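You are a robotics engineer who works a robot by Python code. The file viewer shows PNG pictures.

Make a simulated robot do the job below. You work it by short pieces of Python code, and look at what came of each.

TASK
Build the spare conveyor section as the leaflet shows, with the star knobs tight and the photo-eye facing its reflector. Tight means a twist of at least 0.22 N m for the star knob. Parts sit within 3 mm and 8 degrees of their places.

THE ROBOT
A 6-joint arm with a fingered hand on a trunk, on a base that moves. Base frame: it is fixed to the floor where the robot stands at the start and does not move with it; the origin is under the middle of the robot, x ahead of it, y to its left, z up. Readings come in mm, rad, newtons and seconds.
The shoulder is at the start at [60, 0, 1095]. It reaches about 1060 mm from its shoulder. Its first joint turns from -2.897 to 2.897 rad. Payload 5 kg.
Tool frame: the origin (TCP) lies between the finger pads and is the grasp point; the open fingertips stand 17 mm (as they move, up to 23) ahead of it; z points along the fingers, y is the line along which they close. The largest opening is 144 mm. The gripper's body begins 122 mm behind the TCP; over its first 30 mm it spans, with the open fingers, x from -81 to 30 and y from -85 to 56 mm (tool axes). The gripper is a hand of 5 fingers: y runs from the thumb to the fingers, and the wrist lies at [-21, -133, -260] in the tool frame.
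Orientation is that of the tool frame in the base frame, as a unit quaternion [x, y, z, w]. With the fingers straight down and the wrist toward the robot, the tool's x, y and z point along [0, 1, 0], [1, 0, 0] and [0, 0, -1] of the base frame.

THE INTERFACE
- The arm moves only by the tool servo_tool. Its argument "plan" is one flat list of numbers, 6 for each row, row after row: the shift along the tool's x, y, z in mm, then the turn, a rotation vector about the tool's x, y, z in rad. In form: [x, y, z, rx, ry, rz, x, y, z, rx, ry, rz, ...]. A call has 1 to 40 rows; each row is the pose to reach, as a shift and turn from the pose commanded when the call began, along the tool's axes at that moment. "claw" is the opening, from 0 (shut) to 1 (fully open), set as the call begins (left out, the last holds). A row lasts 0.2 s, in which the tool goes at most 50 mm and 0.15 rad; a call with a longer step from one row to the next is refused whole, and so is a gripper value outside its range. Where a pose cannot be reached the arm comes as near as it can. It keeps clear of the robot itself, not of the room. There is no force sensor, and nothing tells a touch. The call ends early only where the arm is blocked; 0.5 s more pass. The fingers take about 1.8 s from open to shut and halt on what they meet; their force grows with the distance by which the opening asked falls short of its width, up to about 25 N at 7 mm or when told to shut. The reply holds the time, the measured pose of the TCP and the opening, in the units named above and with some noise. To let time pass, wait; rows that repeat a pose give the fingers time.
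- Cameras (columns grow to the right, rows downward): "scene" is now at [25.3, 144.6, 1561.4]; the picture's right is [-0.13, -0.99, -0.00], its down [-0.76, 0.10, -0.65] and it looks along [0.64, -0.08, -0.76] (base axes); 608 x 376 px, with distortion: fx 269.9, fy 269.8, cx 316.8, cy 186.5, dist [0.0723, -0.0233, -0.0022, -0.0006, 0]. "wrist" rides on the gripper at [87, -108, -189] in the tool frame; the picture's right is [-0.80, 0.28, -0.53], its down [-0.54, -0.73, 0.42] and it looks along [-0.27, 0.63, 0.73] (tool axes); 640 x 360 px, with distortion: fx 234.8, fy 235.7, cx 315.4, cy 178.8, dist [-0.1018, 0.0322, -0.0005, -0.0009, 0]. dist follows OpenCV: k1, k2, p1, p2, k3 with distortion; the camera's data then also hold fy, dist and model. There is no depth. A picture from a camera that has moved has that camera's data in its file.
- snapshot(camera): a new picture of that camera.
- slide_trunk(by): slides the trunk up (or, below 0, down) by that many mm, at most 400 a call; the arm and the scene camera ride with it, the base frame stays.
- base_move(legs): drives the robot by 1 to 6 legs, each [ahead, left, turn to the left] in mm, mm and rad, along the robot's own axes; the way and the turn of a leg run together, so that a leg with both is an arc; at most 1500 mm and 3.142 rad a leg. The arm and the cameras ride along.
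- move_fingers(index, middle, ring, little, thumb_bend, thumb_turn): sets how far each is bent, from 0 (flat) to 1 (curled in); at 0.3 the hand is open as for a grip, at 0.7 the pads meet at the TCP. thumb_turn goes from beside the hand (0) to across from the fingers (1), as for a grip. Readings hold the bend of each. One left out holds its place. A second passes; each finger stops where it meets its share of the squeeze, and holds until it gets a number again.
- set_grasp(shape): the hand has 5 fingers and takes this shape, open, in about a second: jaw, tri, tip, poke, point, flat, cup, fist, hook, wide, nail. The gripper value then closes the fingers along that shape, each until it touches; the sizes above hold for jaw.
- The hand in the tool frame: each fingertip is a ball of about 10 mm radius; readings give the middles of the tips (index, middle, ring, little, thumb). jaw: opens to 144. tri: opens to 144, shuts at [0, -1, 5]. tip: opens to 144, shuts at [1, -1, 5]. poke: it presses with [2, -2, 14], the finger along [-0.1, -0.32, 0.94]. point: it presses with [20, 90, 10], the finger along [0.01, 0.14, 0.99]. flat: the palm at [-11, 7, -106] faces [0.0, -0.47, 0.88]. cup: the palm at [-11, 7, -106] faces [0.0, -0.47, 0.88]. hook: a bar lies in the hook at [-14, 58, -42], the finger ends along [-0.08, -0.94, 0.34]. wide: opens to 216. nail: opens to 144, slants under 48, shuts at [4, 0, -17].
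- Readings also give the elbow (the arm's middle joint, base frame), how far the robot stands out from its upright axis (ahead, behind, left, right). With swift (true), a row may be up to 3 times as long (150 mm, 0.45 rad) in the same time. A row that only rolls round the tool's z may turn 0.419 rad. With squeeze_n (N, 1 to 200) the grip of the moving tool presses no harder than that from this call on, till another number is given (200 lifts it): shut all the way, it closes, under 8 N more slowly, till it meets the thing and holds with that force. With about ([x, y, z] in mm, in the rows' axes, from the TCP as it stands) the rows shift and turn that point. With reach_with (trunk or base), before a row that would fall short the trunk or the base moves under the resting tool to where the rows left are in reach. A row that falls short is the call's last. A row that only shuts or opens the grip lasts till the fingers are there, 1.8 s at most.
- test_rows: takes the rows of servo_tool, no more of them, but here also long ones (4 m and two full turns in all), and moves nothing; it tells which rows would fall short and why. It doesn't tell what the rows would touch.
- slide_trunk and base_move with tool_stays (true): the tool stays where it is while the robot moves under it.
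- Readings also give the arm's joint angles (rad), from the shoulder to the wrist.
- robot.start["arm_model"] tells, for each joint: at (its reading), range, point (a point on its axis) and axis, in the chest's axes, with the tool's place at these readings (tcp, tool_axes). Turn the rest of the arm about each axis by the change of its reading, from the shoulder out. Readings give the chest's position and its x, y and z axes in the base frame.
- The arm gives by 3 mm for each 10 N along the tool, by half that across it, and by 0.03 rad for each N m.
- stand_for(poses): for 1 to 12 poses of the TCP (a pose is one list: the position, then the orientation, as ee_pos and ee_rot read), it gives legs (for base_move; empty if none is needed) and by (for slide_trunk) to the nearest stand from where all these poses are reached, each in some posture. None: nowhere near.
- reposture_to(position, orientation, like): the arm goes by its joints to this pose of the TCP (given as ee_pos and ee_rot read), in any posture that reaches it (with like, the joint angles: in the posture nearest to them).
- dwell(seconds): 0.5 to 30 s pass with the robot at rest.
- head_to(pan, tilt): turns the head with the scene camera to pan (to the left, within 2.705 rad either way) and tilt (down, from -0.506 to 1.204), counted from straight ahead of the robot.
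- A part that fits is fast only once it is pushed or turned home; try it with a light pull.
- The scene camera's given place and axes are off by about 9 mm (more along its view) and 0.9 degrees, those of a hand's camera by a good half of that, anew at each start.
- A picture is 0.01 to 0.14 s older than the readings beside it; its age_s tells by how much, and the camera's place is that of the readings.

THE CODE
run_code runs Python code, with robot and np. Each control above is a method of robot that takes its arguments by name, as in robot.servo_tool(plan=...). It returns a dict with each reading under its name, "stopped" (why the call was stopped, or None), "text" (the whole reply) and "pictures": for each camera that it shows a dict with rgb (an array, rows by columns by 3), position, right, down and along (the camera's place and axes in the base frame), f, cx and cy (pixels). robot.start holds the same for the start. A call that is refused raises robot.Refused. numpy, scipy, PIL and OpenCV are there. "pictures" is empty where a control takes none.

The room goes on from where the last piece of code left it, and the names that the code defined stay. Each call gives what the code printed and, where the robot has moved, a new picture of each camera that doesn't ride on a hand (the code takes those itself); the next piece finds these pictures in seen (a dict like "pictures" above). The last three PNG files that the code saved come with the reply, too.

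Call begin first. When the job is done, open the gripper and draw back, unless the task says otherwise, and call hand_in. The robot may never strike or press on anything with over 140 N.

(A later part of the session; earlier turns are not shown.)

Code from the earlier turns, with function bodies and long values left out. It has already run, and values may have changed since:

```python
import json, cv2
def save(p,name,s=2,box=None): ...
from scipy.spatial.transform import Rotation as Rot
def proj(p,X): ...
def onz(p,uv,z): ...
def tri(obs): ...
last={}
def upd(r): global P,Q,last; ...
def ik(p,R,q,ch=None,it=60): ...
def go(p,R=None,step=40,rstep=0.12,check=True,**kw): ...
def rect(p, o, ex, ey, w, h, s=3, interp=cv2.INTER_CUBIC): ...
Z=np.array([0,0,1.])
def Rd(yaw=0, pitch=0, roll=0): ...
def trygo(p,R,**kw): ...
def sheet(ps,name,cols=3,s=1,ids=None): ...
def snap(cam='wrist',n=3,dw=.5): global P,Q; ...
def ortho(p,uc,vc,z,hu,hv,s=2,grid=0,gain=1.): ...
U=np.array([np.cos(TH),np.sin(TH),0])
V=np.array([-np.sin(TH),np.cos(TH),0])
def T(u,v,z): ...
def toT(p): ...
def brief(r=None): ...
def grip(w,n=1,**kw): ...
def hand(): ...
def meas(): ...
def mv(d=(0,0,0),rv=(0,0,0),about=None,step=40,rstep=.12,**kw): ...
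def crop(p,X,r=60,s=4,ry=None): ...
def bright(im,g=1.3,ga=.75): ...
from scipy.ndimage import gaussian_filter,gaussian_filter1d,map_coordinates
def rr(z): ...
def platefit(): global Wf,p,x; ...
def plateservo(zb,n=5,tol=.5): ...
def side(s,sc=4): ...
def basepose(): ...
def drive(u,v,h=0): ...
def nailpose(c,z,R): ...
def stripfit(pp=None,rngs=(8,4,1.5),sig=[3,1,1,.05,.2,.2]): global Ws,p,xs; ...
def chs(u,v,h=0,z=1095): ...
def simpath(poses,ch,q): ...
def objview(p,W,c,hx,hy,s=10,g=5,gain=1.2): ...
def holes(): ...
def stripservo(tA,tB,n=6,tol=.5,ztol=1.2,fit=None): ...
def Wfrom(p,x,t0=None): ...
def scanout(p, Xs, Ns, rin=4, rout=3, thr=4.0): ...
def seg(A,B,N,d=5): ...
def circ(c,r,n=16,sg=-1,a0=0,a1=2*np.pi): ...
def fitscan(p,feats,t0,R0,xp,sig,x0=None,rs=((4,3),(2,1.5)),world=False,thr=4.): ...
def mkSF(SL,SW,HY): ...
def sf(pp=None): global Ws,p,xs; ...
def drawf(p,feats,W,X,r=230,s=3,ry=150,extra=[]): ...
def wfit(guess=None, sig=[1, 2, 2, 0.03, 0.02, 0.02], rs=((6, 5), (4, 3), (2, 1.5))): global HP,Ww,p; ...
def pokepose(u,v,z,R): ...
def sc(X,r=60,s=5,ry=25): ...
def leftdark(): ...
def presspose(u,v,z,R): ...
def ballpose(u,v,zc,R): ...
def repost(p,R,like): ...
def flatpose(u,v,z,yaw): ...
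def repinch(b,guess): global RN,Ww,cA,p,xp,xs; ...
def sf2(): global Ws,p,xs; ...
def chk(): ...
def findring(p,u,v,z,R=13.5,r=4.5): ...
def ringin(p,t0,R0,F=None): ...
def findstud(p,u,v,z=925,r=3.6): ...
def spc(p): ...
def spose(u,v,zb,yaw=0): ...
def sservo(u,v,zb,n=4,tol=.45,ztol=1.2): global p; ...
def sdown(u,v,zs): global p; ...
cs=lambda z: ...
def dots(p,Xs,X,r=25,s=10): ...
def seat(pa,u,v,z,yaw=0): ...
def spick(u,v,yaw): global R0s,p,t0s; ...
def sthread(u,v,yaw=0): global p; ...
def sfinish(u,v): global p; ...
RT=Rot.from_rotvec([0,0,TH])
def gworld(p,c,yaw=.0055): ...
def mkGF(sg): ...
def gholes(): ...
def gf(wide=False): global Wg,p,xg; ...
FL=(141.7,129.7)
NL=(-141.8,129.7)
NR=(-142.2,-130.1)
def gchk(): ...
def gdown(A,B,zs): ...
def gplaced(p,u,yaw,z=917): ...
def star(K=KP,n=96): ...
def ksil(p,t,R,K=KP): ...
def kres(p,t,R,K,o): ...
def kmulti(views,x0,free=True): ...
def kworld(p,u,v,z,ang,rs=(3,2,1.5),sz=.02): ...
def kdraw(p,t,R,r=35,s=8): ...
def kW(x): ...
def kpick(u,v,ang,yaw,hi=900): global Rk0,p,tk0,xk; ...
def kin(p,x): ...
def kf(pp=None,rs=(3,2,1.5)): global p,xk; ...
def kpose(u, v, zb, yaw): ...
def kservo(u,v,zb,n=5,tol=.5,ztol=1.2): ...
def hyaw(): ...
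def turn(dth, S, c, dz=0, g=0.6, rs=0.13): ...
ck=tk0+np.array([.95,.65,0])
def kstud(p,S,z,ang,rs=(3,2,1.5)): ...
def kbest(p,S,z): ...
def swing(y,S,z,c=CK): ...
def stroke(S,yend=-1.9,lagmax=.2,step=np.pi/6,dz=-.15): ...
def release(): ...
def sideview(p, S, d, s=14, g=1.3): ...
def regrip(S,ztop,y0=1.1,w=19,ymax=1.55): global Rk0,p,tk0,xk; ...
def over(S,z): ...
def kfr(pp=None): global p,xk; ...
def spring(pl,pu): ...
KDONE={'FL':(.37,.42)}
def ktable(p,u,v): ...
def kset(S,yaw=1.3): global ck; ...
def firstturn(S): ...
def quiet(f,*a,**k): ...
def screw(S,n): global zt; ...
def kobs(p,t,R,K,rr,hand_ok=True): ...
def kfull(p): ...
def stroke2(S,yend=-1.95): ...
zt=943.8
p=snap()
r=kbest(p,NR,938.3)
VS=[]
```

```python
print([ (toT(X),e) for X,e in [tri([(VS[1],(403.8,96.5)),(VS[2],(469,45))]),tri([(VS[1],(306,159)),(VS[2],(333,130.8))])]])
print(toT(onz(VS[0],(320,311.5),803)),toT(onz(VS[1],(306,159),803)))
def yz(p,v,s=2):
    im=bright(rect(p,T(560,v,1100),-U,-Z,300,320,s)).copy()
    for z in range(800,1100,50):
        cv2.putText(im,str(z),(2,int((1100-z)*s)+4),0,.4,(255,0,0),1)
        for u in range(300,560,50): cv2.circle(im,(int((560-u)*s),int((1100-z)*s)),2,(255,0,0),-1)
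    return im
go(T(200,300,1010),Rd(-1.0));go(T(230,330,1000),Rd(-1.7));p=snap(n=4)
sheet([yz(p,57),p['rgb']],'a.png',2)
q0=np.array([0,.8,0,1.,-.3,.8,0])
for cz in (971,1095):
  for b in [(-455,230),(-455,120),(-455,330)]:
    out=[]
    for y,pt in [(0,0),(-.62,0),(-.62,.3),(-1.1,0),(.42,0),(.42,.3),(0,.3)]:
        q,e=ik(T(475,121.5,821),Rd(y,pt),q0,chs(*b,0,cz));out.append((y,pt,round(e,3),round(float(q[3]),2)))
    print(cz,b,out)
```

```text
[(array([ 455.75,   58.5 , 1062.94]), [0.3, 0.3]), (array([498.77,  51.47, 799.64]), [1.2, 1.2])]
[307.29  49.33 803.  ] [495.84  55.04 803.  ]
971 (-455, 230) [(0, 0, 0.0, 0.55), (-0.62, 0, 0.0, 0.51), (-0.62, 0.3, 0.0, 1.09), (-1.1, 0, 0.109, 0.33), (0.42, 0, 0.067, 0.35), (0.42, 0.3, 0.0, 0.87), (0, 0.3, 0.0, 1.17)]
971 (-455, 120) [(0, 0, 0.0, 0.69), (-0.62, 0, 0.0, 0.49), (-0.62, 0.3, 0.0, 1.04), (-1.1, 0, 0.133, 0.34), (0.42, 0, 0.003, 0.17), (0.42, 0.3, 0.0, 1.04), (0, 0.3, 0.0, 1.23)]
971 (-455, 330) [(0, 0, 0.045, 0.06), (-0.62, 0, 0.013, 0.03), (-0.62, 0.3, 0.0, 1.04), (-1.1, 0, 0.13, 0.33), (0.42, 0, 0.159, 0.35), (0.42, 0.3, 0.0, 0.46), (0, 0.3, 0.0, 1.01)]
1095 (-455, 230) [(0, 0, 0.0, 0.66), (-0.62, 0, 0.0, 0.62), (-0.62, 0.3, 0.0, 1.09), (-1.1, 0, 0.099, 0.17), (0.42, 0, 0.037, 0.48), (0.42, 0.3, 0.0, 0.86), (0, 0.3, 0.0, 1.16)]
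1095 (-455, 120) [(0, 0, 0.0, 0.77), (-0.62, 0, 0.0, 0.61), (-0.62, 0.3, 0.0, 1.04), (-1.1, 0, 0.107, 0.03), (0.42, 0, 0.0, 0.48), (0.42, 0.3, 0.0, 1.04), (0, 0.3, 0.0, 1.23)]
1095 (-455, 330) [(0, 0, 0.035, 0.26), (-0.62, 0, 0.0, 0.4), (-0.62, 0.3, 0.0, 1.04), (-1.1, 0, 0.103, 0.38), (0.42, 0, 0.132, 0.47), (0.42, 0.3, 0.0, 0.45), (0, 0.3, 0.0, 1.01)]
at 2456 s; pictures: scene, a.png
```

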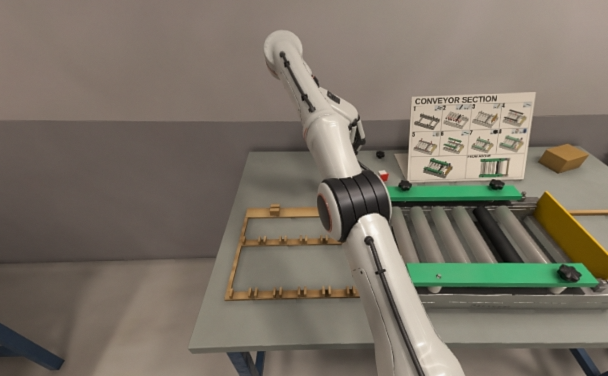

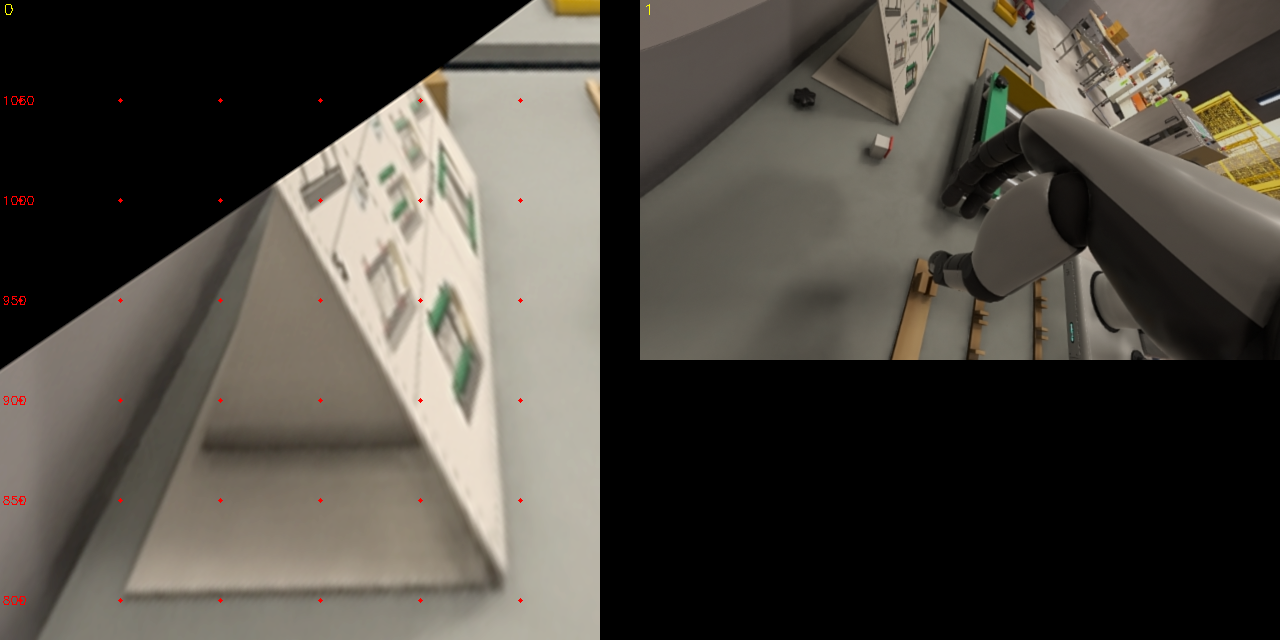

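```python
s_=snap('scene',dw=0)
for uw in (540,555,570,590):
    zs=[]
    for v_,vv in [(VS[0],500),(VS[1],450),(VS[2],450),(s_,800)]:
        im=rect(v_,T(uw,vv+40,1020),-V,-Z,80,200,2).astype(float).mean((1,2));g=gaussian_filter1d(im,2,order=1);k=np.argmin(g[10:-10])+10;zs.append(1020-k/2)
    print(uw,zs)
for b in [(-455,230),(-450,200),(-445,170)]:
    out=[]
    for y in (-.62,-.75,-.9):
        for z in (821,845):
            q,e=ik(T(475,121.5,z),Rd(y,.06,-.05),q0,chs(*b,0,971));out.append((y,z,round(e,3),round(float(q[3]),2)))
    q,e=ik(T(455,190,845),Rd(-.7,.06,-.05),q0,chs(*b,0,971))
    print(b,out,q)
hand()
```

```text
540 [np.float64(937.5), np.float64(940.5), np.float64(940.0), np.float64(946.0)]
555 [np.float64(926.0), np.float64(924.0), np.float64(926.0), np.float64(938.0)]
570 [np.float64(914.0), np.float64(908.0), np.float64(912.0), np.float64(930.5)]
590 [np.float64(898.5), np.float64(886.0), np.float64(893.0), np.float64(920.5)]
(-455, 230) [(-0.62, 821, 0.0, 0.61), (-0.62, 845, 0.0, 0.56), (-0.75, 821, 0.0, 0.43), (-0.75, 845, 0.0, 0.33), (-0.9, 821, 0.043, 0.33), (-0.9, 845, 0.055, 0.33)] [-0.07  1.02  0.    0.71 -0.93  1.15  0.67]
(-450, 200) [(-0.62, 821, 0.0, 0.68), (-0.62, 845, 0.0, 0.64), (-0.75, 821, 0.0, 0.53), (-0.75, 845, 0.0, 0.46), (-0.9, 821, 0.022, 0.03), (-0.9, 845, 0.041, 0.33)] [-0.11  1.01  0.    0.73 -0.95  1.17  0.71]
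(-445, 170) [(-0.62, 821, 0.0, 0.73), (-0.62, 845, 0.0, 0.69), (-0.75, 821, 0.0, 0.58), (-0.75, 845, 0.0, 0.53), (-0.9, 821, 0.007, 0.41), (-0.9, 845, 0.025, 0.03)] [-0.15  1.    0.    0.74 -0.98  1.2   0.75]
tri 45.6 [0.57, 0.57, 0.95, 0.96, 0.57, 1.0] [[11.8, 33.5, 5.7], [-12.8, 33.2, 5.3], [-35.3, -10.2, -79.5], [-51.5, -11.0, -87.8], [-1.3, -33.9, 3.5]]
at 2456 s; pictures: none, as the robot has not moved
```

```python
go(T(230,330,1000),Rd(-.7))
drive(-450,195,0);upd(robot.head_to(pan=-.1,tilt=.6))
grip(48,1)
Rk=Rd(-.7,.06,-.05);off=-Rk.apply([0,1.5,0])
go(T(420,240,900),Rk);go(T(455,190,846),Rk,step=20)
p=snap(n=4);print(ktable(p,475,121.5));brief()
save(bright(p['rgb']),'a.png');save(sc(T(450,100,930),70,6,60),'b.png',1)
```

```text
base [-450.067, 194.123, -0.005] None
(array([475.95, 121.52, 819.8 ,   0.87]), 30, 0.22)
t 2465.1 T [457.86 186.29 843.43] w 47.5 q [-0.12, 1.01, 0.0, 0.72, -0.96, 1.18, 0.71]
at 2465 s; pictures: scene, a.png, b.png
```

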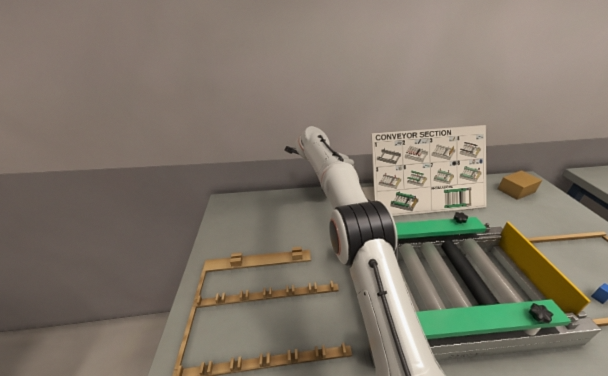

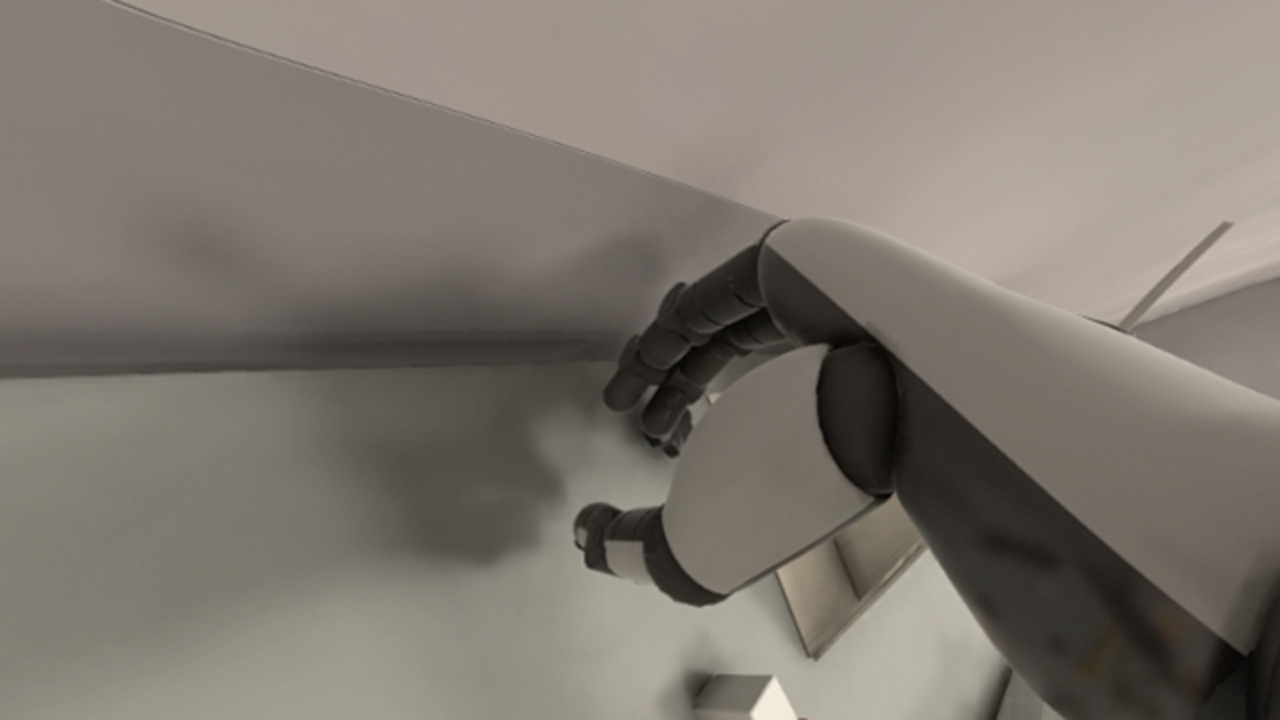

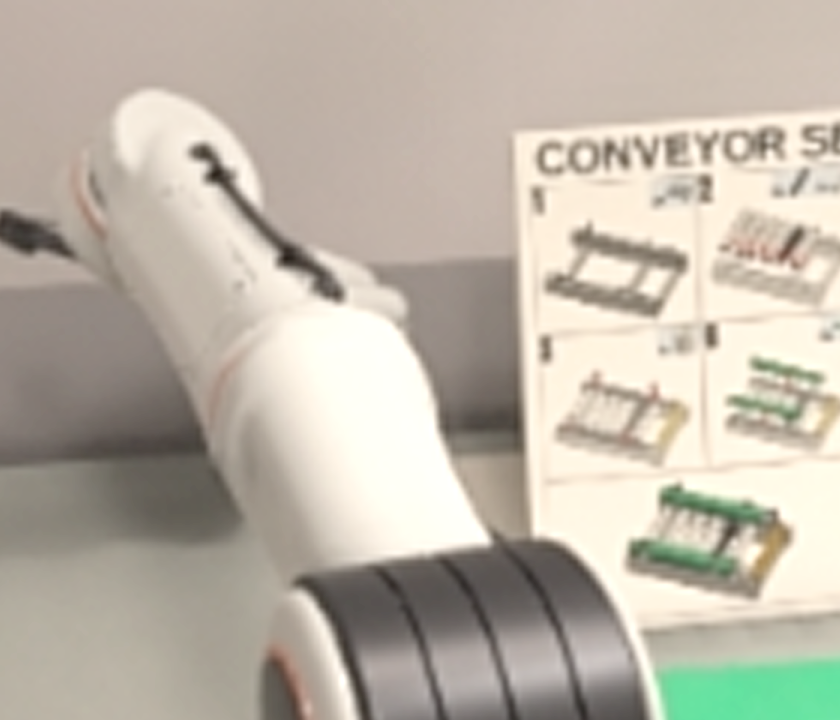

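```python
go(T(470,140,846),Rk,step=12);meas()
go(T(475.3,121.6,844)+off,Rk,step=8);p=snap(n=4);x,n,m=ktable(p,475,121.5);print(x,n,m,toT(P))
im1=sc(T(450,100,930),70,4,60)
assert np.linalg.norm(x[:2]-[475,121.5])<3
go(T(x[0],x[1],822)+off,Rk,step=5);p=snap(n=4);x,n,m=ktable(p,475,121.5);print(x,n,m,toT(P));hand()
sheet([im1,sc(T(450,100,930),70,4,60),kdraw(p,*kW(x),s=7)],'a.png',3)
```

```text
[475.8  121.16 819.8   -0.11] 49 0.1 [474.14 122.88 845.92]
[475.37 119.96 819.8   -0.12] 40 0.24 [475.57 121.7  821.81]
tri 47.5 [0.56, 0.57, 0.95, 0.96, 0.57, 1.0] [[11.4, 33.6, 6.3], [-11.9, 34.3, 5.2], [-35.3, -10.2, -79.5], [-51.5, -11.0, -87.8], [0.1, -34.8, 3.5]]
at 2471 s; pictures: scene, a.png
```

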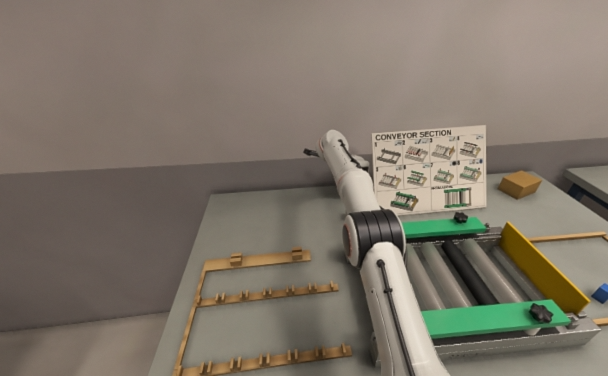

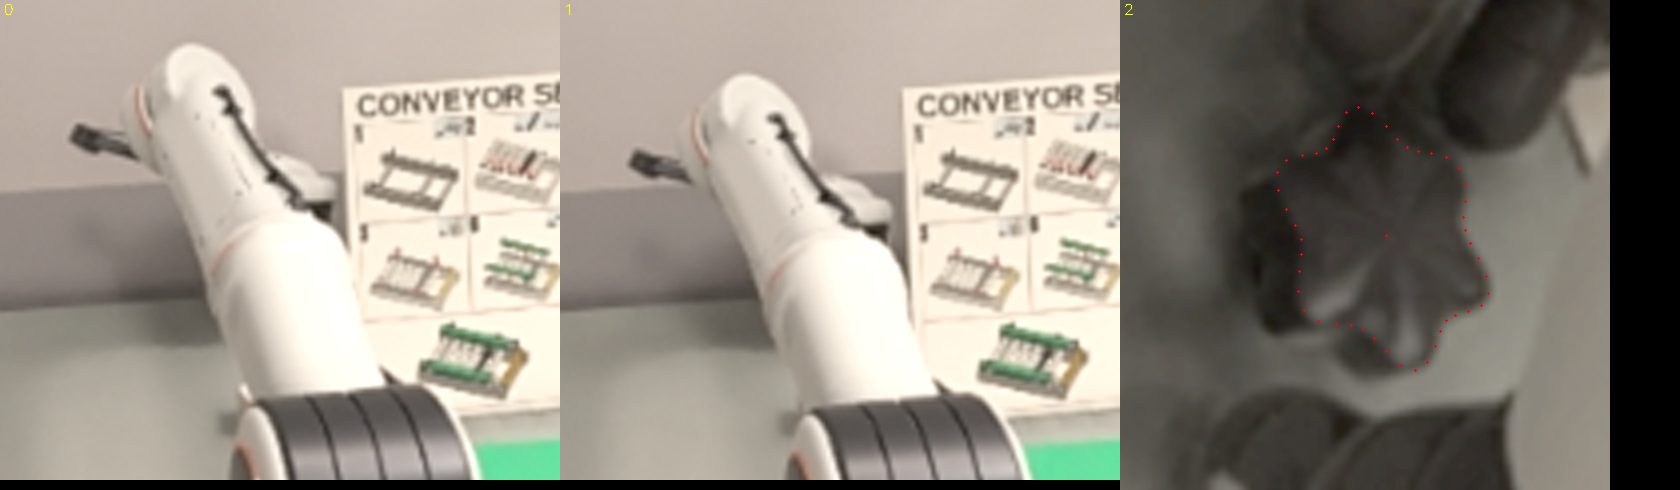

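```python
mv((-.6,-.5,-.5),step=1)
grip(36,2);grip(24,3);upd(robot.dwell(seconds=1.5));hand()
pa=snap();x,n,m=kworld(pa,*x);print(x,n,m,toT(P));t,Rw=kW(x)
tk0=pa['Q'].inv().apply(t-pa['P']);Rk0=pa['Q'].inv()*Rw;print(tk0);xk=np.zeros(3)
mv((-3,3,15),step=5);go(T(440,220,850),Rk,step=15);go(T(330,280,960),Rd(-.3),step=30)
grip(19,3);upd(robot.dwell(seconds=1));p=snap(n=6);kf(p);(t_,R_),w_=kfull(p);hand()
sheet([kdraw(p,*kin(p,xk)),kdraw(p,*w_)],'a.png',2)
```

```text
tri 26.8 [0.63, 0.63, 1.0, 1.0, 0.62, 1.0] [[13.1, 23.8, 4.6], [-12.5, 21.8, 4.6], [-35.7, -7.0, -91.0], [-51.9, -7.9, -98.9], [0.3, -23.6, 4.6]]
[476.45 121.06 819.8   -0.12] 12 0.12 [475.58 122.04 819.96]
[-0.18  1.29  0.25]
shift [1.44 0.98 0.09] bottom [332.13 281.25 939.35] 46 0.22 w 23.7
[ 1.37  1.14 -0.1  -0.03 -0.06  0.08] 45 0.12
tri 23.7 [0.62, 0.65, 1.0, 1.0, 0.63, 1.0] [[13.4, 23.0, 5.7], [-12.6, 18.9, 5.1], [-35.1, -6.0, -93.0], [-53.5, -8.0, -99.7], [-0.5, -22.2, 3.8]]
at 2483 s; pictures: scene, a.png
```

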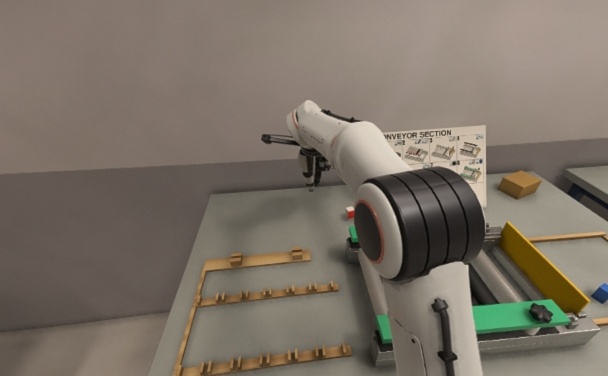

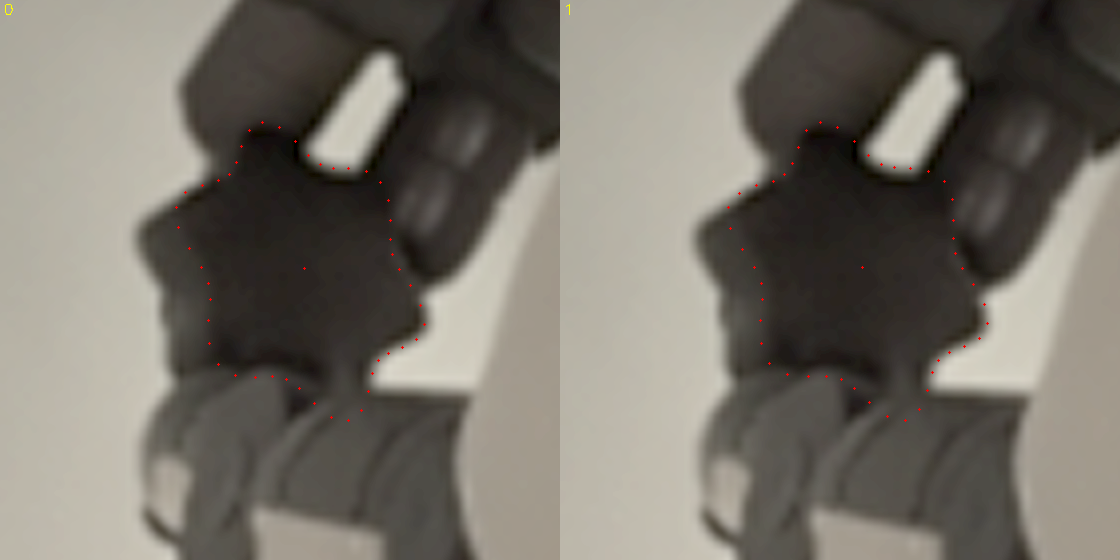

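```python
print(Rk0.apply([0,0,1.]),R_.apply([0,0,1.]))
tk0,Rk0=t_,R_;xk=np.zeros(3)
go(T(250,260,1010),Rd(0));go(T(220,230,1010),Rd(0))
drive(-823,255,0);upd(robot.head_to(pan=-.1,tilt=.7))
kset(NL,1.0)
```

```text
[-0.05  0.06 -1.  ] [ 0.01  0.04 -1.  ]
base [-826.847, 251.784, -0.005] None
shift [ 0.31  0.17 -0.01] bottom [-141.39  130.61  973.7 ] 42 0.18 w 23.5
shift [ 0.44 -0.08 -0.01] bottom [-142.07  128.54  966.89] 46 0.2 w 23.2
(array([-142.76,  129.5 ,  925.  ]), [(13, -0.0)], 0.07)
shift [ 0.43 -0.13 -0.02] bottom [-144.03  130.82  940.05] 46 0.23 w 23.2
shift [ 0.25  0.14 -0.01] bottom [-140.56  129.64  928.03] 42 0.27 w 23.4
shift [ 0.25 -0.06 -0.02] bottom [-141.51  130.68  928.1 ] 44 0.23 w 23.4
shift [ 0.23  0.09 -0.02] bottom [-143.38  129.64  928.09] 43 0.22 w 23.4
shift [ 0.19 -0.05 -0.02] bottom [-140.93  130.2   928.43] 41 0.29 w 23.4
shift [-0.06  0.13  0.01] bottom [-141.3   128.26  928.69] 39 0.24 w 23.4
False
shift [-0.01 -0.07 -0.02] bottom [-141.09  128.93  926.63] 40 0.29 w 23.4
shift [ 0.   -0.01  0.01] bottom [-141.9   129.88  924.64] 41 0.15 w 23.4
shift [ 0.54 -0.34  0.01] bottom [-141.4   130.11  924.01] 39 0.21 w 23.4
at 2506 s; pictures: scene, b.png
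```

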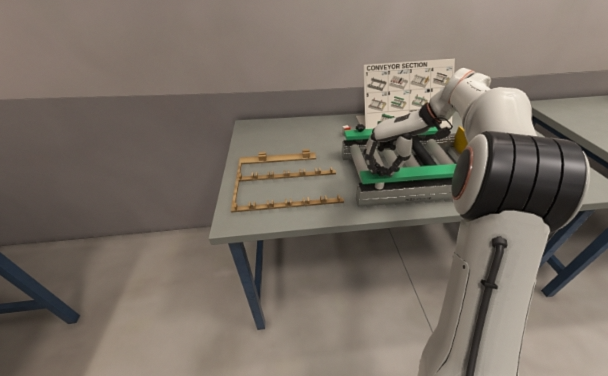

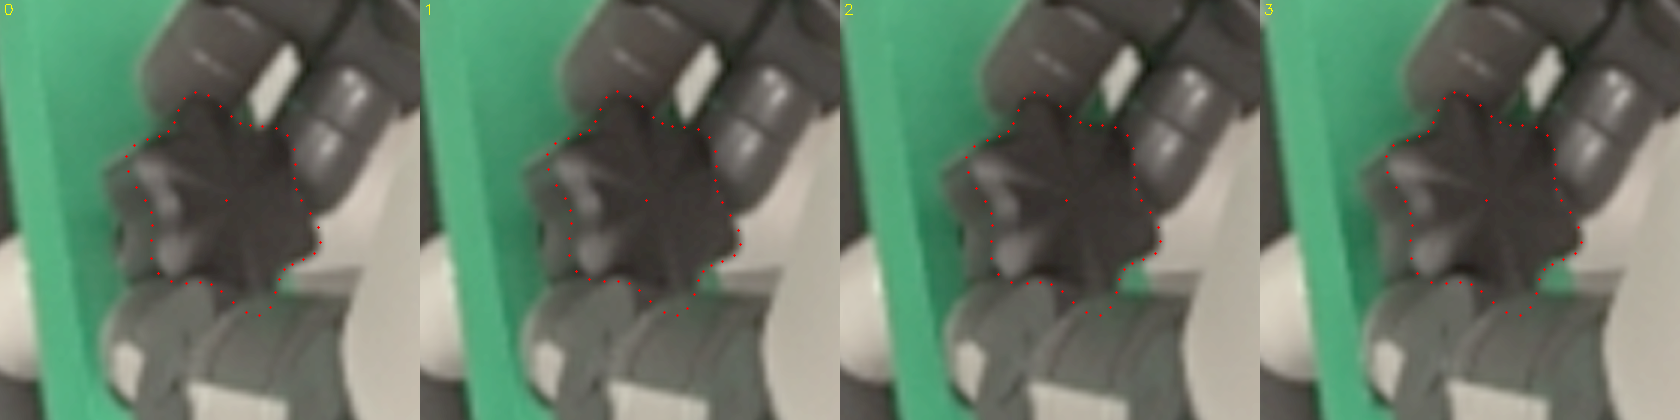

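```python
def firstturn(S,n=6):
    ims=[]
    for i in range(n):
        turn(-np.pi/6,S,ck);print(round(hyaw(),2),end=' ');kf();ims.append(kdraw(p,*kin(p,xk),s=5))
    z0=toT(P)[2]
    for i in range(3):
        mv((0,0,2),step=1);kf()
    ims.append(kdraw(p,*kin(p,xk),s=5));sheet(ims,'a.png',4)
    rise=toT(P)[2]-z0;print('rise',rise)
    mv((0,0,-3.3),step=1.5);return rise<1.8
ok=firstturn(NL,5);print(ok)
if ok:
    grip(46,2);zt=943.6;print(screw(NL,4))
```

```text
0.48 shift [0.22 0.28 0.03] bottom [-142.02  129.77  923.39] 43 0.18 w 23.4
-0.04 shift [0.27 0.28 0.05] bottom [-142.02  129.84  922.72] 35 0.23 w 23.4
-0.57 shift [0.55 0.23 0.04] bottom [-141.97  129.25  922.59] 28 0.25 w 23.3
-1.09 shift [0.09 0.52 0.05] bottom [-142.31  129.32  922.76] 32 0.16 w 23.3
-1.62 shift [-0.11  0.36  0.08] bottom [-143.11  130.1   922.21] 32 0.15 w 23.3
shift [0.37 0.26 0.06] bottom [-142.9   130.42  922.4 ] 31 0.15 w 23.3
shift [1.06 0.62 0.06] bottom [-143.36  130.96  922.86] 28 0.1 w 23.0
shift [1.28 0.84 0.04] bottom [-143.59  130.74  922.86] 31 0.19 w 23.3
rise 0.6657804114606733
True
top 943.4 yaw 0.65 lag/follow/thumb [(0.04, 0.9, -0.6), (0.05, 1.0, -0.1), (0.05, 1.0, -0.1), (0.09, 0.9, -0.1), (0.11, 1.0, -0.8)] twist -0.09 (readings -0.06) 
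top 942.7 yaw 1.41 lag/follow/thumb [(0.0, 1.0, 0.9), (0.05, 0.9, -0.2), (0.06, 1.0, -1.7), (0.07, 1.0, 0.2), (0.08, 1.0, -0.9), (0.08, 1.0, -0.2), (0.09, 0.9, -1.1)] twist -0.02 (readings -0.02) 
top 942.4 yaw 1.35 lag/follow/thumb [(0.07, 0.9, 0.4), (0.08, 1.0, 0.4), (0.08, 1.0, -0.1), (0.1, 1.0, 1.0), (0.11, 1.0, 0.2), (0.1, 1.0, 0.2)] twist -0.03 (readings -0.02) 
top 942.1 yaw 0.53 lag/follow/thumb [(0.03, 0.9, 0.0), (0.04, 1.0, -1.3), (0.07, 0.9, 0.7), (0.04, 1.1, 0.7), (0.08, 0.9, -0.4)] twist -0.10 (readings -0.12) 
None
at 2635 s; pictures: scene, a.png
```

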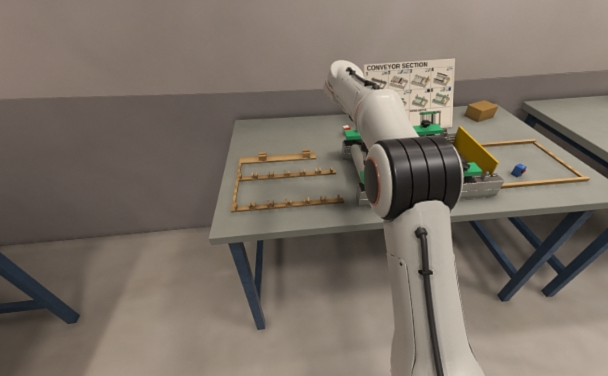

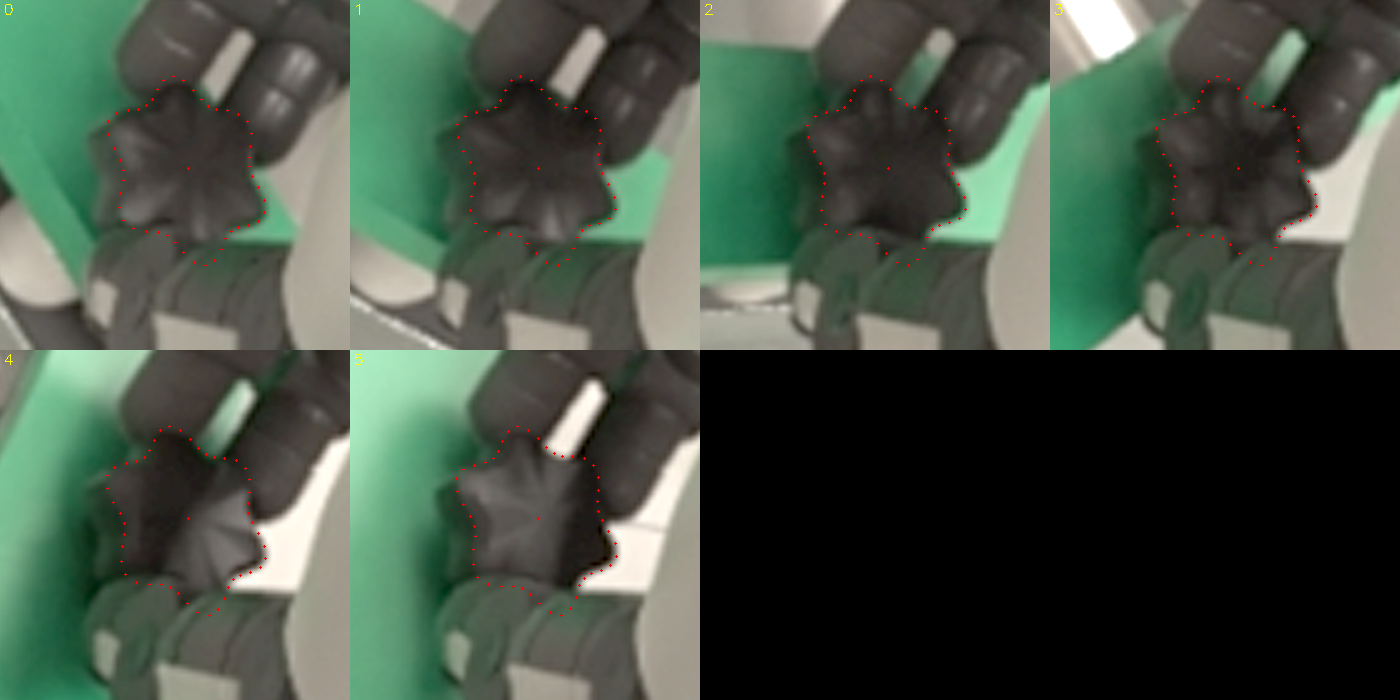

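```python
print(screw(NL,7))
```

```text
top 942.4 yaw 1.31 lag/follow/thumb [(0.07, 0.9, -0.4), (0.09, 1.0, -0.4), (0.09, 1.0, -0.4), (0.16, 0.9, -1.0), (0.16, 1.0, -0.5), (0.16, 1.0, -1.3)] twist -0.18 (readings -0.15) 
top 941.2 yaw 1.47 lag/follow/thumb [(0.06, 0.9, -0.2), (0.09, 0.9, -0.2), (0.11, 1.0, 0.4), (0.12, 1.0, 0.4), (0.1, 1.0, 0.5), (0.15, 0.9, -1.4), (0.12, 1.1, -1.4)] twist -0.06 (readings 0.01) 
top 940.8 yaw 1.39 lag/follow/thumb [(0.02, 0.9, -1.6), (0.03, 1.0, -1.6), (0.01, 1.0, -1.6), (0.06, 0.9, -1.6), (0.06, 1.0, -1.1), (0.05, 1.0, -1.1), (0.05, 1.0, -1.1)] twist 0.06 (readings 0.07) 
top 940.4 yaw 1.28 lag/follow/thumb [(0.04, 0.9, 0.1), (0.06, 1.0, 0.1), (0.05, 1.0, 1.0), (0.07, 0.9, -0.3), (0.15, 0.9, -1.4), (0.13, 1.0, -1.4)] twist 0.13 (readings 0.14) 
top 939.5 yaw 1.44 lag/follow/thumb [(0.28, 0.4, -3.4), (0.23, 1.2, -1.5), (0.26, 0.9, -0.9), (0.28, 0.9, -0.9), (0.35, 0.6, -1.5), (0.43, 0.7, -3.3), (0.51, 0.6, -5.1), (0.6, 0.6, -6.3), (0.66, 0.7, -6.7)] twist 0.49 (readings 0.49) STALL
0.49082238706810266
at 2786 s; pictures: scene, a.png
```

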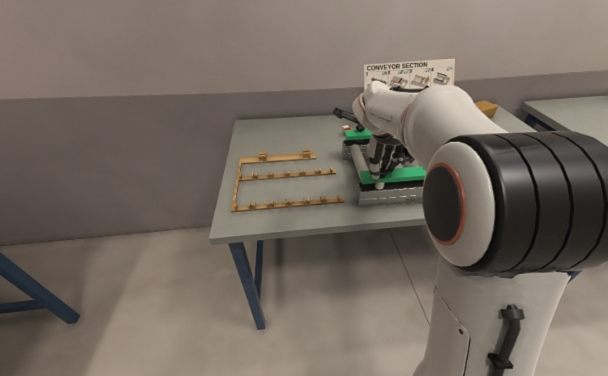

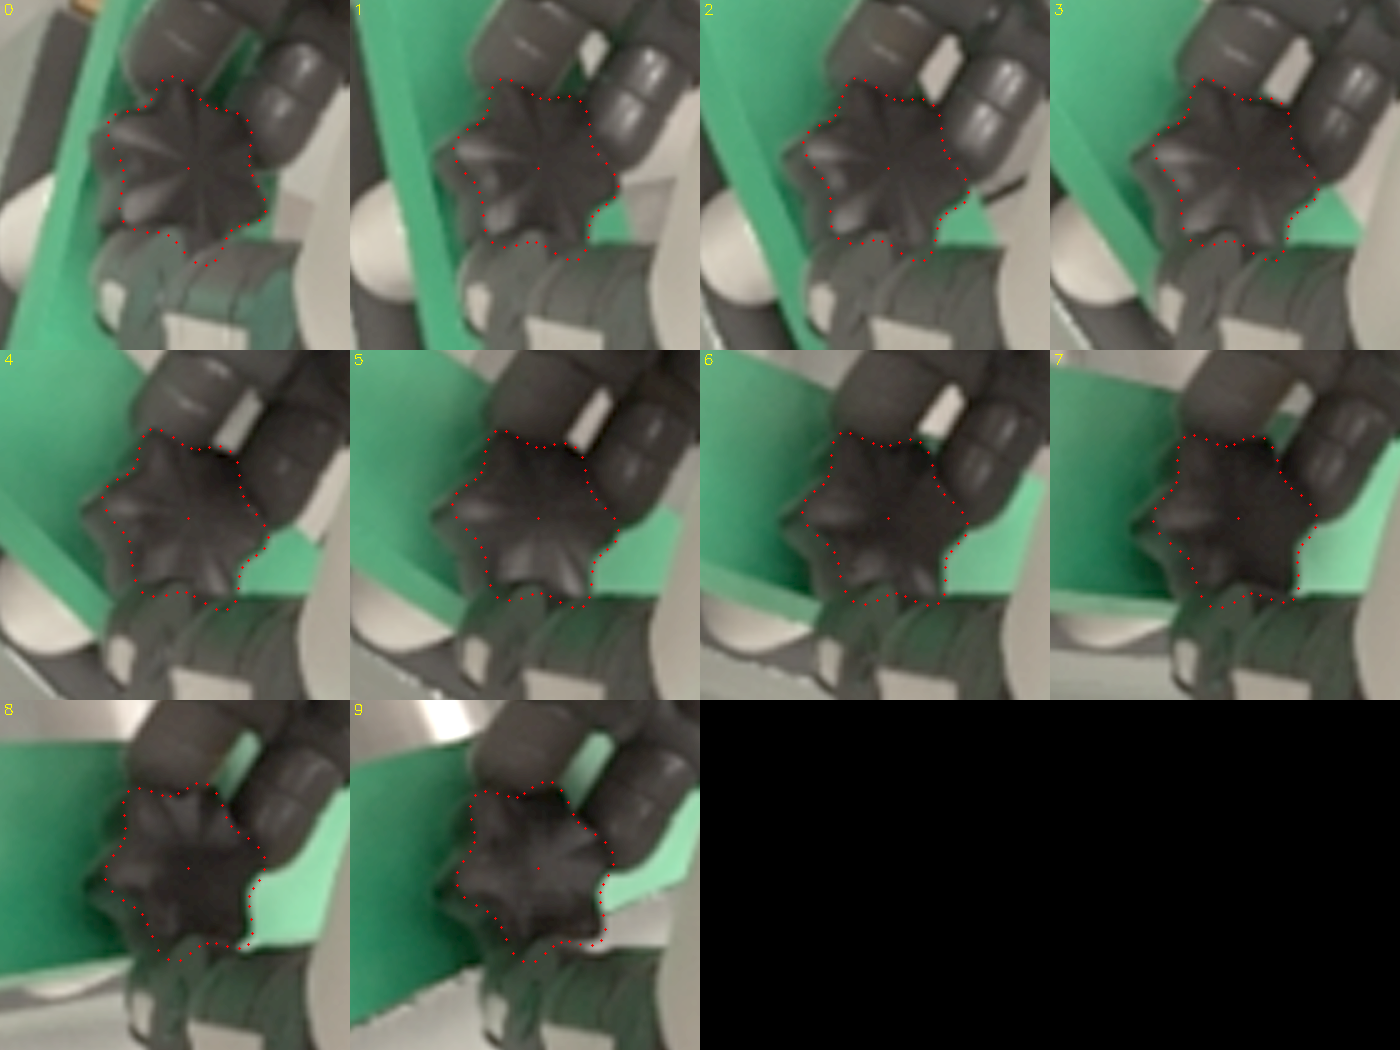

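```python
def holdtest(S,z,amt=.52):
    global zt
    zt=quiet(regrip,S,z,y0=.6,ymax=1.0);c=tk0.copy();a0=quiet(kfr,p);out=[]
    for st in (amt*.6,amt*.4):
        turn(-st,S,c,rs=.06);a=quiet(kfr);out.append((round(float(a0-a),2),last['fingertips'][4][0]))
    pl=snap(n=5);grip(46,3);pu=snap(n=5);tq=quiet(spring,pl,pu)
    r=kbest(pu,S,z);print('knob moved/thumb',out,'twist %.2f'%tq,'angle before %.2f after %.2f'%(a0%(np.pi/3),r[0][3]%(np.pi/3)),'top',r[0][2].round(1));return r[0][3]
KDONE['NL']=(holdtest(NL,939),.49)
```

```text
knob moved/thumb [(-0.01, -4.3), (-0.0, -4.3)] twist 0.45 angle before 0.39 after 0.40 top 938.0
at 2803 s; pictures: scene
```

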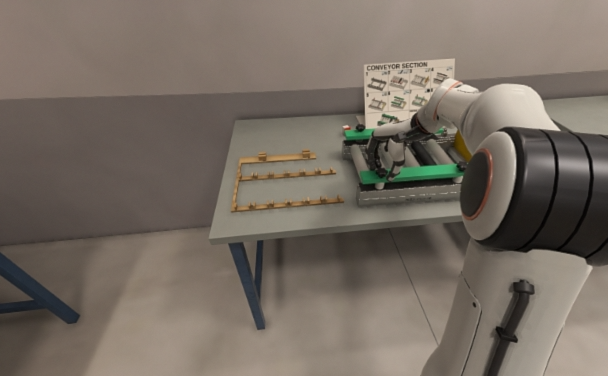

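```python
meas();mv((0,0,60),step=15);go(T(-142,130,1020),Rd(0))
drive(-540,255,0)
go(T(*FL,990),Rd(0));go(T(*FL,966),Rd(.6));over(FL,949);over(FL,939)
KDONE['FL']=(holdtest(FL,938.8),.42)
meas();mv((0,0,60),step=15);go(T(160,160,1010),Rd(0))
RV=[]
for X,y in [((250,150,980),0),((300,200,930),-.6),((290,260,870),-1.5)]:
    if trygo(T(*X),Rd(y)): RV.append(snap(n=5))
sheet([bright(crop(v_,T(321,139,820),35,8)[0],1.2) for v_ in RV],'a.png',3)
```

```text
base [-533.316, 253.657, -0.011] None
knob moved/thumb [(-0.0, -3.0), (0.0, -3.8)] twist 0.43 angle before 0.41 after 0.41 top 938.6
at 2840 s; pictures: scene, a.png
```

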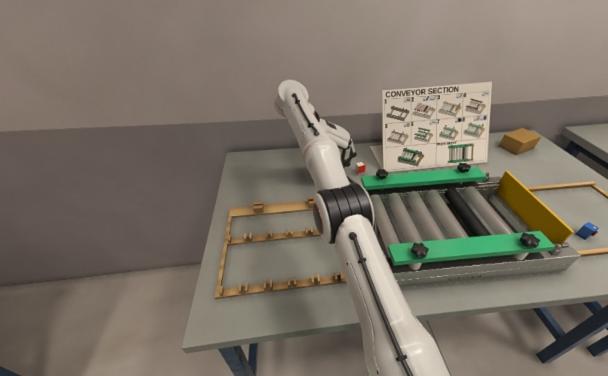

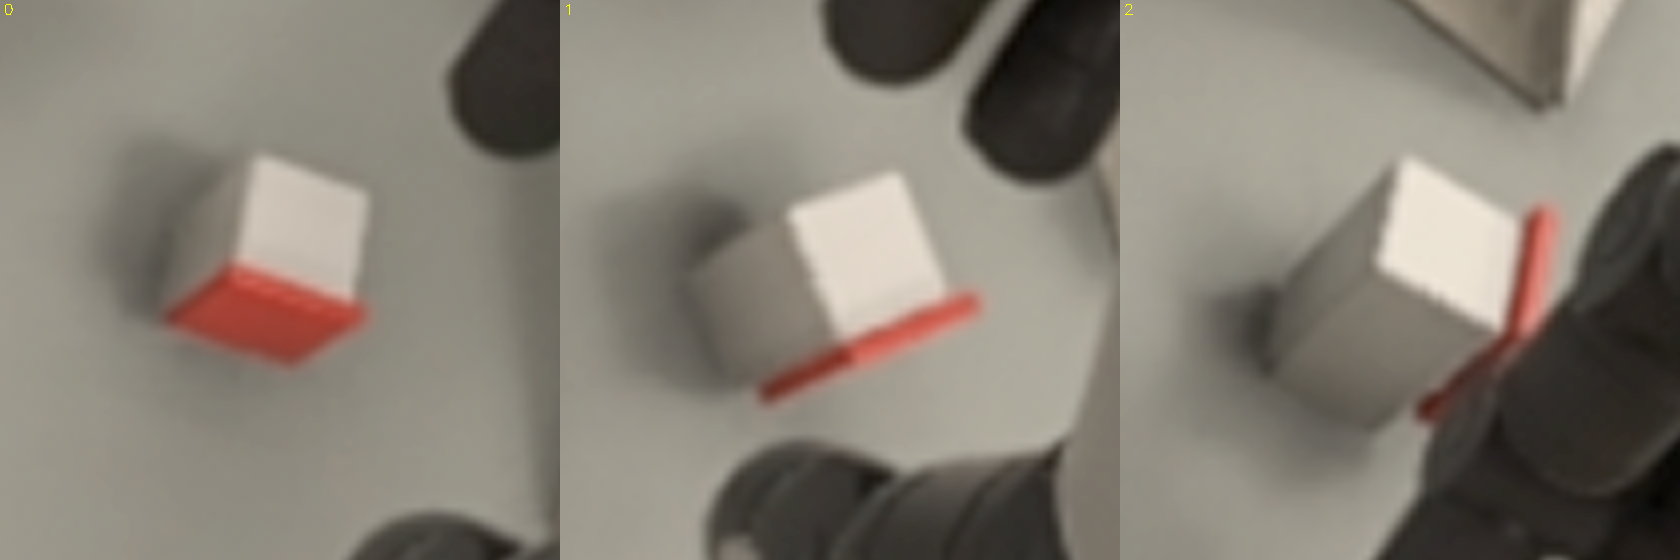

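```python
def uc(p,X,xy,r=35,s=8): return proj(p,X)[0]+np.array(xy)/s-r
X0=T(321,139,820)
pts={'A':[(260,155),(227,210),(258,262)],'B':[(368,192),(340,170),(284,155)],'C':[(355,300),(387,292),(405,222)],'D':[(235,262),(283,342),(380,330)]}
for k,v in pts.items():
    X,e=tri([(RV[i],uc(RV[i],X0,v[i])) for i in range(3)]);print(k,toT(X),e)
sheet([ortho(v_,321,139,835,25,25,10,5,1.1) for v_ in RV],'a.png',3)
```

```text
A [330.13 159.9  841.62] [1.2, 0.8, 0.3]
B [335.7  135.99 842.04] [0.9, 0.6, 0.7]
C [312.34 131.07 842.97] [1.7, 0.9, 0.8]
D [306.63 155.3  842.6 ] [1.1, 1.0, 0.5]
at 2840 s; pictures: a.png
```

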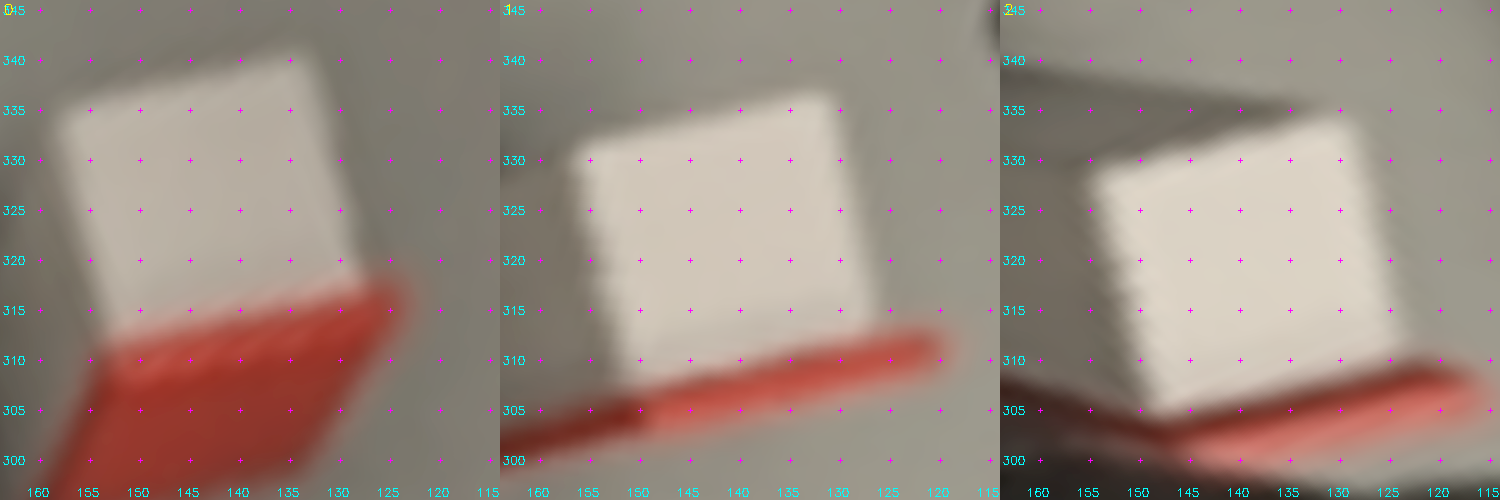

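```python
q0=np.array([0,.4,0,1.5,-.2,.7,-.2])
for cz in (971,1095):
  for b in [(-700,-100),(-750,-100),(-750,-200),(-700,0),(-700,-250),(-650,-100),(-780,-150)]:
    q,e=ik(T(-142,-222,1000),Rd(0),q0,chs(*b,0,cz))
    print(cz,b,q.round(2).tolist(),simpath([((-142,-222,1000),0),((-142,-222,1000),-np.pi),((-142,-222,920),-np.pi)],chs(*b,0,cz),q))
```

```text
971 (-700, -100) [0.37, -0.15, 0.0, 1.98, 0.11, 0.85, -0.78] ([0.1, 0.52, 0.0, 1.14, -1.61, 2.86, 1.34], 'fail at', np.float64(-2.84))
971 (-750, -100) [0.33, -0.02, 0.0, 1.84, 0.08, 0.84, -0.72] ([0.07, 1.27, 0.0, 0.03, -2.86, 2.86, -2.19], 'fail at', np.float64(-2.63))
971 (-750, -200) [0.1, -0.08, 0.0, 1.91, -0.1, 0.78, -0.37] ([-0.08, 1.32, 0.0, 0.03, -2.86, 2.86, -2.52], 'fail at', np.float64(-2.53))
971 (-700, 0) [0.59, -0.02, 0.0, 1.85, 0.22, 0.95, -1.08] ([0.31, 1.17, 0.0, 0.33, -2.86, 2.86, -2.43], 'fail at', np.float64(-2.94))
971 (-700, -250) [-0.02, -0.23, 0.0, 2.05, -0.22, 0.78, -0.18] ([-0.18, 0.5, 0.0, 1.17, -1.61, 2.86, 1.38], 'fail at', np.float64(-2.63))
971 (-650, -100) [0.43, -0.28, 0.0, 2.1, 0.14, 0.88, -0.86] ([0.17, 0.42, 0.0, 1.3, -1.44, 2.86, 1.63], 'fail at', np.float64(-3.14))
971 (-780, -150) [0.21, 0.02, 0.0, 1.8, -0.02, 0.81, -0.53] ([-0.05, 0.7, 0.0, 0.87, -1.79, 2.86, 1.01], 'fail at', np.float64(-2.43))
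1095 (-700, -100) [0.37, -0.04, 0.0, 2.18, 0.41, 0.51, -0.93] ([0.16, 0.71, 0.0, 1.35, -0.83, 2.13, 2.27], 0.0002, 0.33)
1095 (-750, -100) [0.33, 0.09, 0.0, 2.04, 0.35, 0.51, -0.84] ([0.15, 0.86, 0.0, 1.09, -0.94, 2.31, 2.15], 0.0002, 0.32)
1095 (-750, -200) [0.1, 0.03, 0.0, 2.11, 0.07, 0.42, -0.36] ([0.0, 0.84, 0.0, 1.14, -0.84, 2.29, 2.31], 0.0002, 0.32)
1095 (-700, 0) [0.59, 0.09, 0.0, 2.04, 0.51, 0.65, -1.26] ([0.31, 0.77, 0.0, 1.24, -0.95, 2.18, 2.1], 0.0002, 0.32)
1095 (-700, -250) [-0.02, -0.11, 0.0, 2.26, -0.13, 0.4, -0.06] ([-0.08, 0.69, 0.0, 1.38, -0.68, 2.12, 2.48], 0.0002, 0.32)
1095 (-650, -100) [0.43, -0.16, 0.0, 2.31, 0.45, 0.54, -1.03] ([0.17, 0.57, 0.0, 1.57, -0.77, 2.0, 2.34], 0.0002, 0.34)
1095 (-780, -150) [0.21, 0.13, 0.0, 1.99, 0.2, 0.47, -0.58] ([0.07, 0.9, 0.0, 0.82, -1.36, 2.86, 1.75], 'fail at', np.float64(-3.14))
at 2840 s; pictures: none, as the robot has not moved
```

```python
Rr=Rot.from_rotvec([0,0,.215]);c0=np.array([321.2,145.6,842.3])
for k,v in {'tfl':{0:(229,272),1:(293,366)},'tfr':{0:(372,318),1:(425,312),2:(440,212)},'bfl':{0:(166,320),1:(203,405),2:(310,422)},'white bottom A':{1:(125,280),2:(150,372)}}.items():
    X,e=tri([(RV[i],uc(RV[i],X0,xy)) for i,xy in v.items()]);print(k,Rr.inv().apply(toT(X)-c0),e)
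def boxedges(lo,hi):
    E=[]
    for a in range(3):
        b,c=[k for k in range(3) if k!=a]
        for sb in (0,1):
            for s2 in (0,1):
                A=np.zeros(3);B=np.zeros(3);A[a]=lo[a];B[a]=hi[a];A[b]=B[b]=(lo,hi)[sb][b];A[c]=B[c]=(lo,hi)[s2][c];E.append((A,B))
    return E
REFB=[((-12.25,-12.25,-42.3),(12.25,12.25,0)),((-15.25,-14.5,-29),(-12.25,14.5,2))]
def wire(p,t,R,boxes,r=35,s=8,g=1.2):
    im,M=crop(p,t+R.apply([0,0,-18]),r,s);im=np.ascontiguousarray(bright(im,g))
    for lo,hi in boxes:
        for A,B in boxedges(lo,hi):
            X=A+np.linspace(0,1,max(2,int(np.linalg.norm(B-A)/3)))[:,None]*(B-A)
            for x,y in proj(p,t+R.apply(X))@M[:,:2].T+M[:,2]: cv2.circle(im,(int(round(x)),int(round(y))),1,(0,255,255),-1)
    return im
sheet([wire(v_,T(*c0),RT*Rr,REFB) for v_ in RV],'a.png',3)
```

```text
tfl [-16.96  15.69   6.33] [1.1, 1.1]
tfr [-16.6  -14.88   4.83] [1.8, 1.3, 0.8]
bfl [-16.27  14.6  -27.73] [1.0, 1.2, 0.3]
white bottom A [ 10.36  12.38 -40.94] [1.1, 1.1]
at 2840 s; pictures: a.png
```

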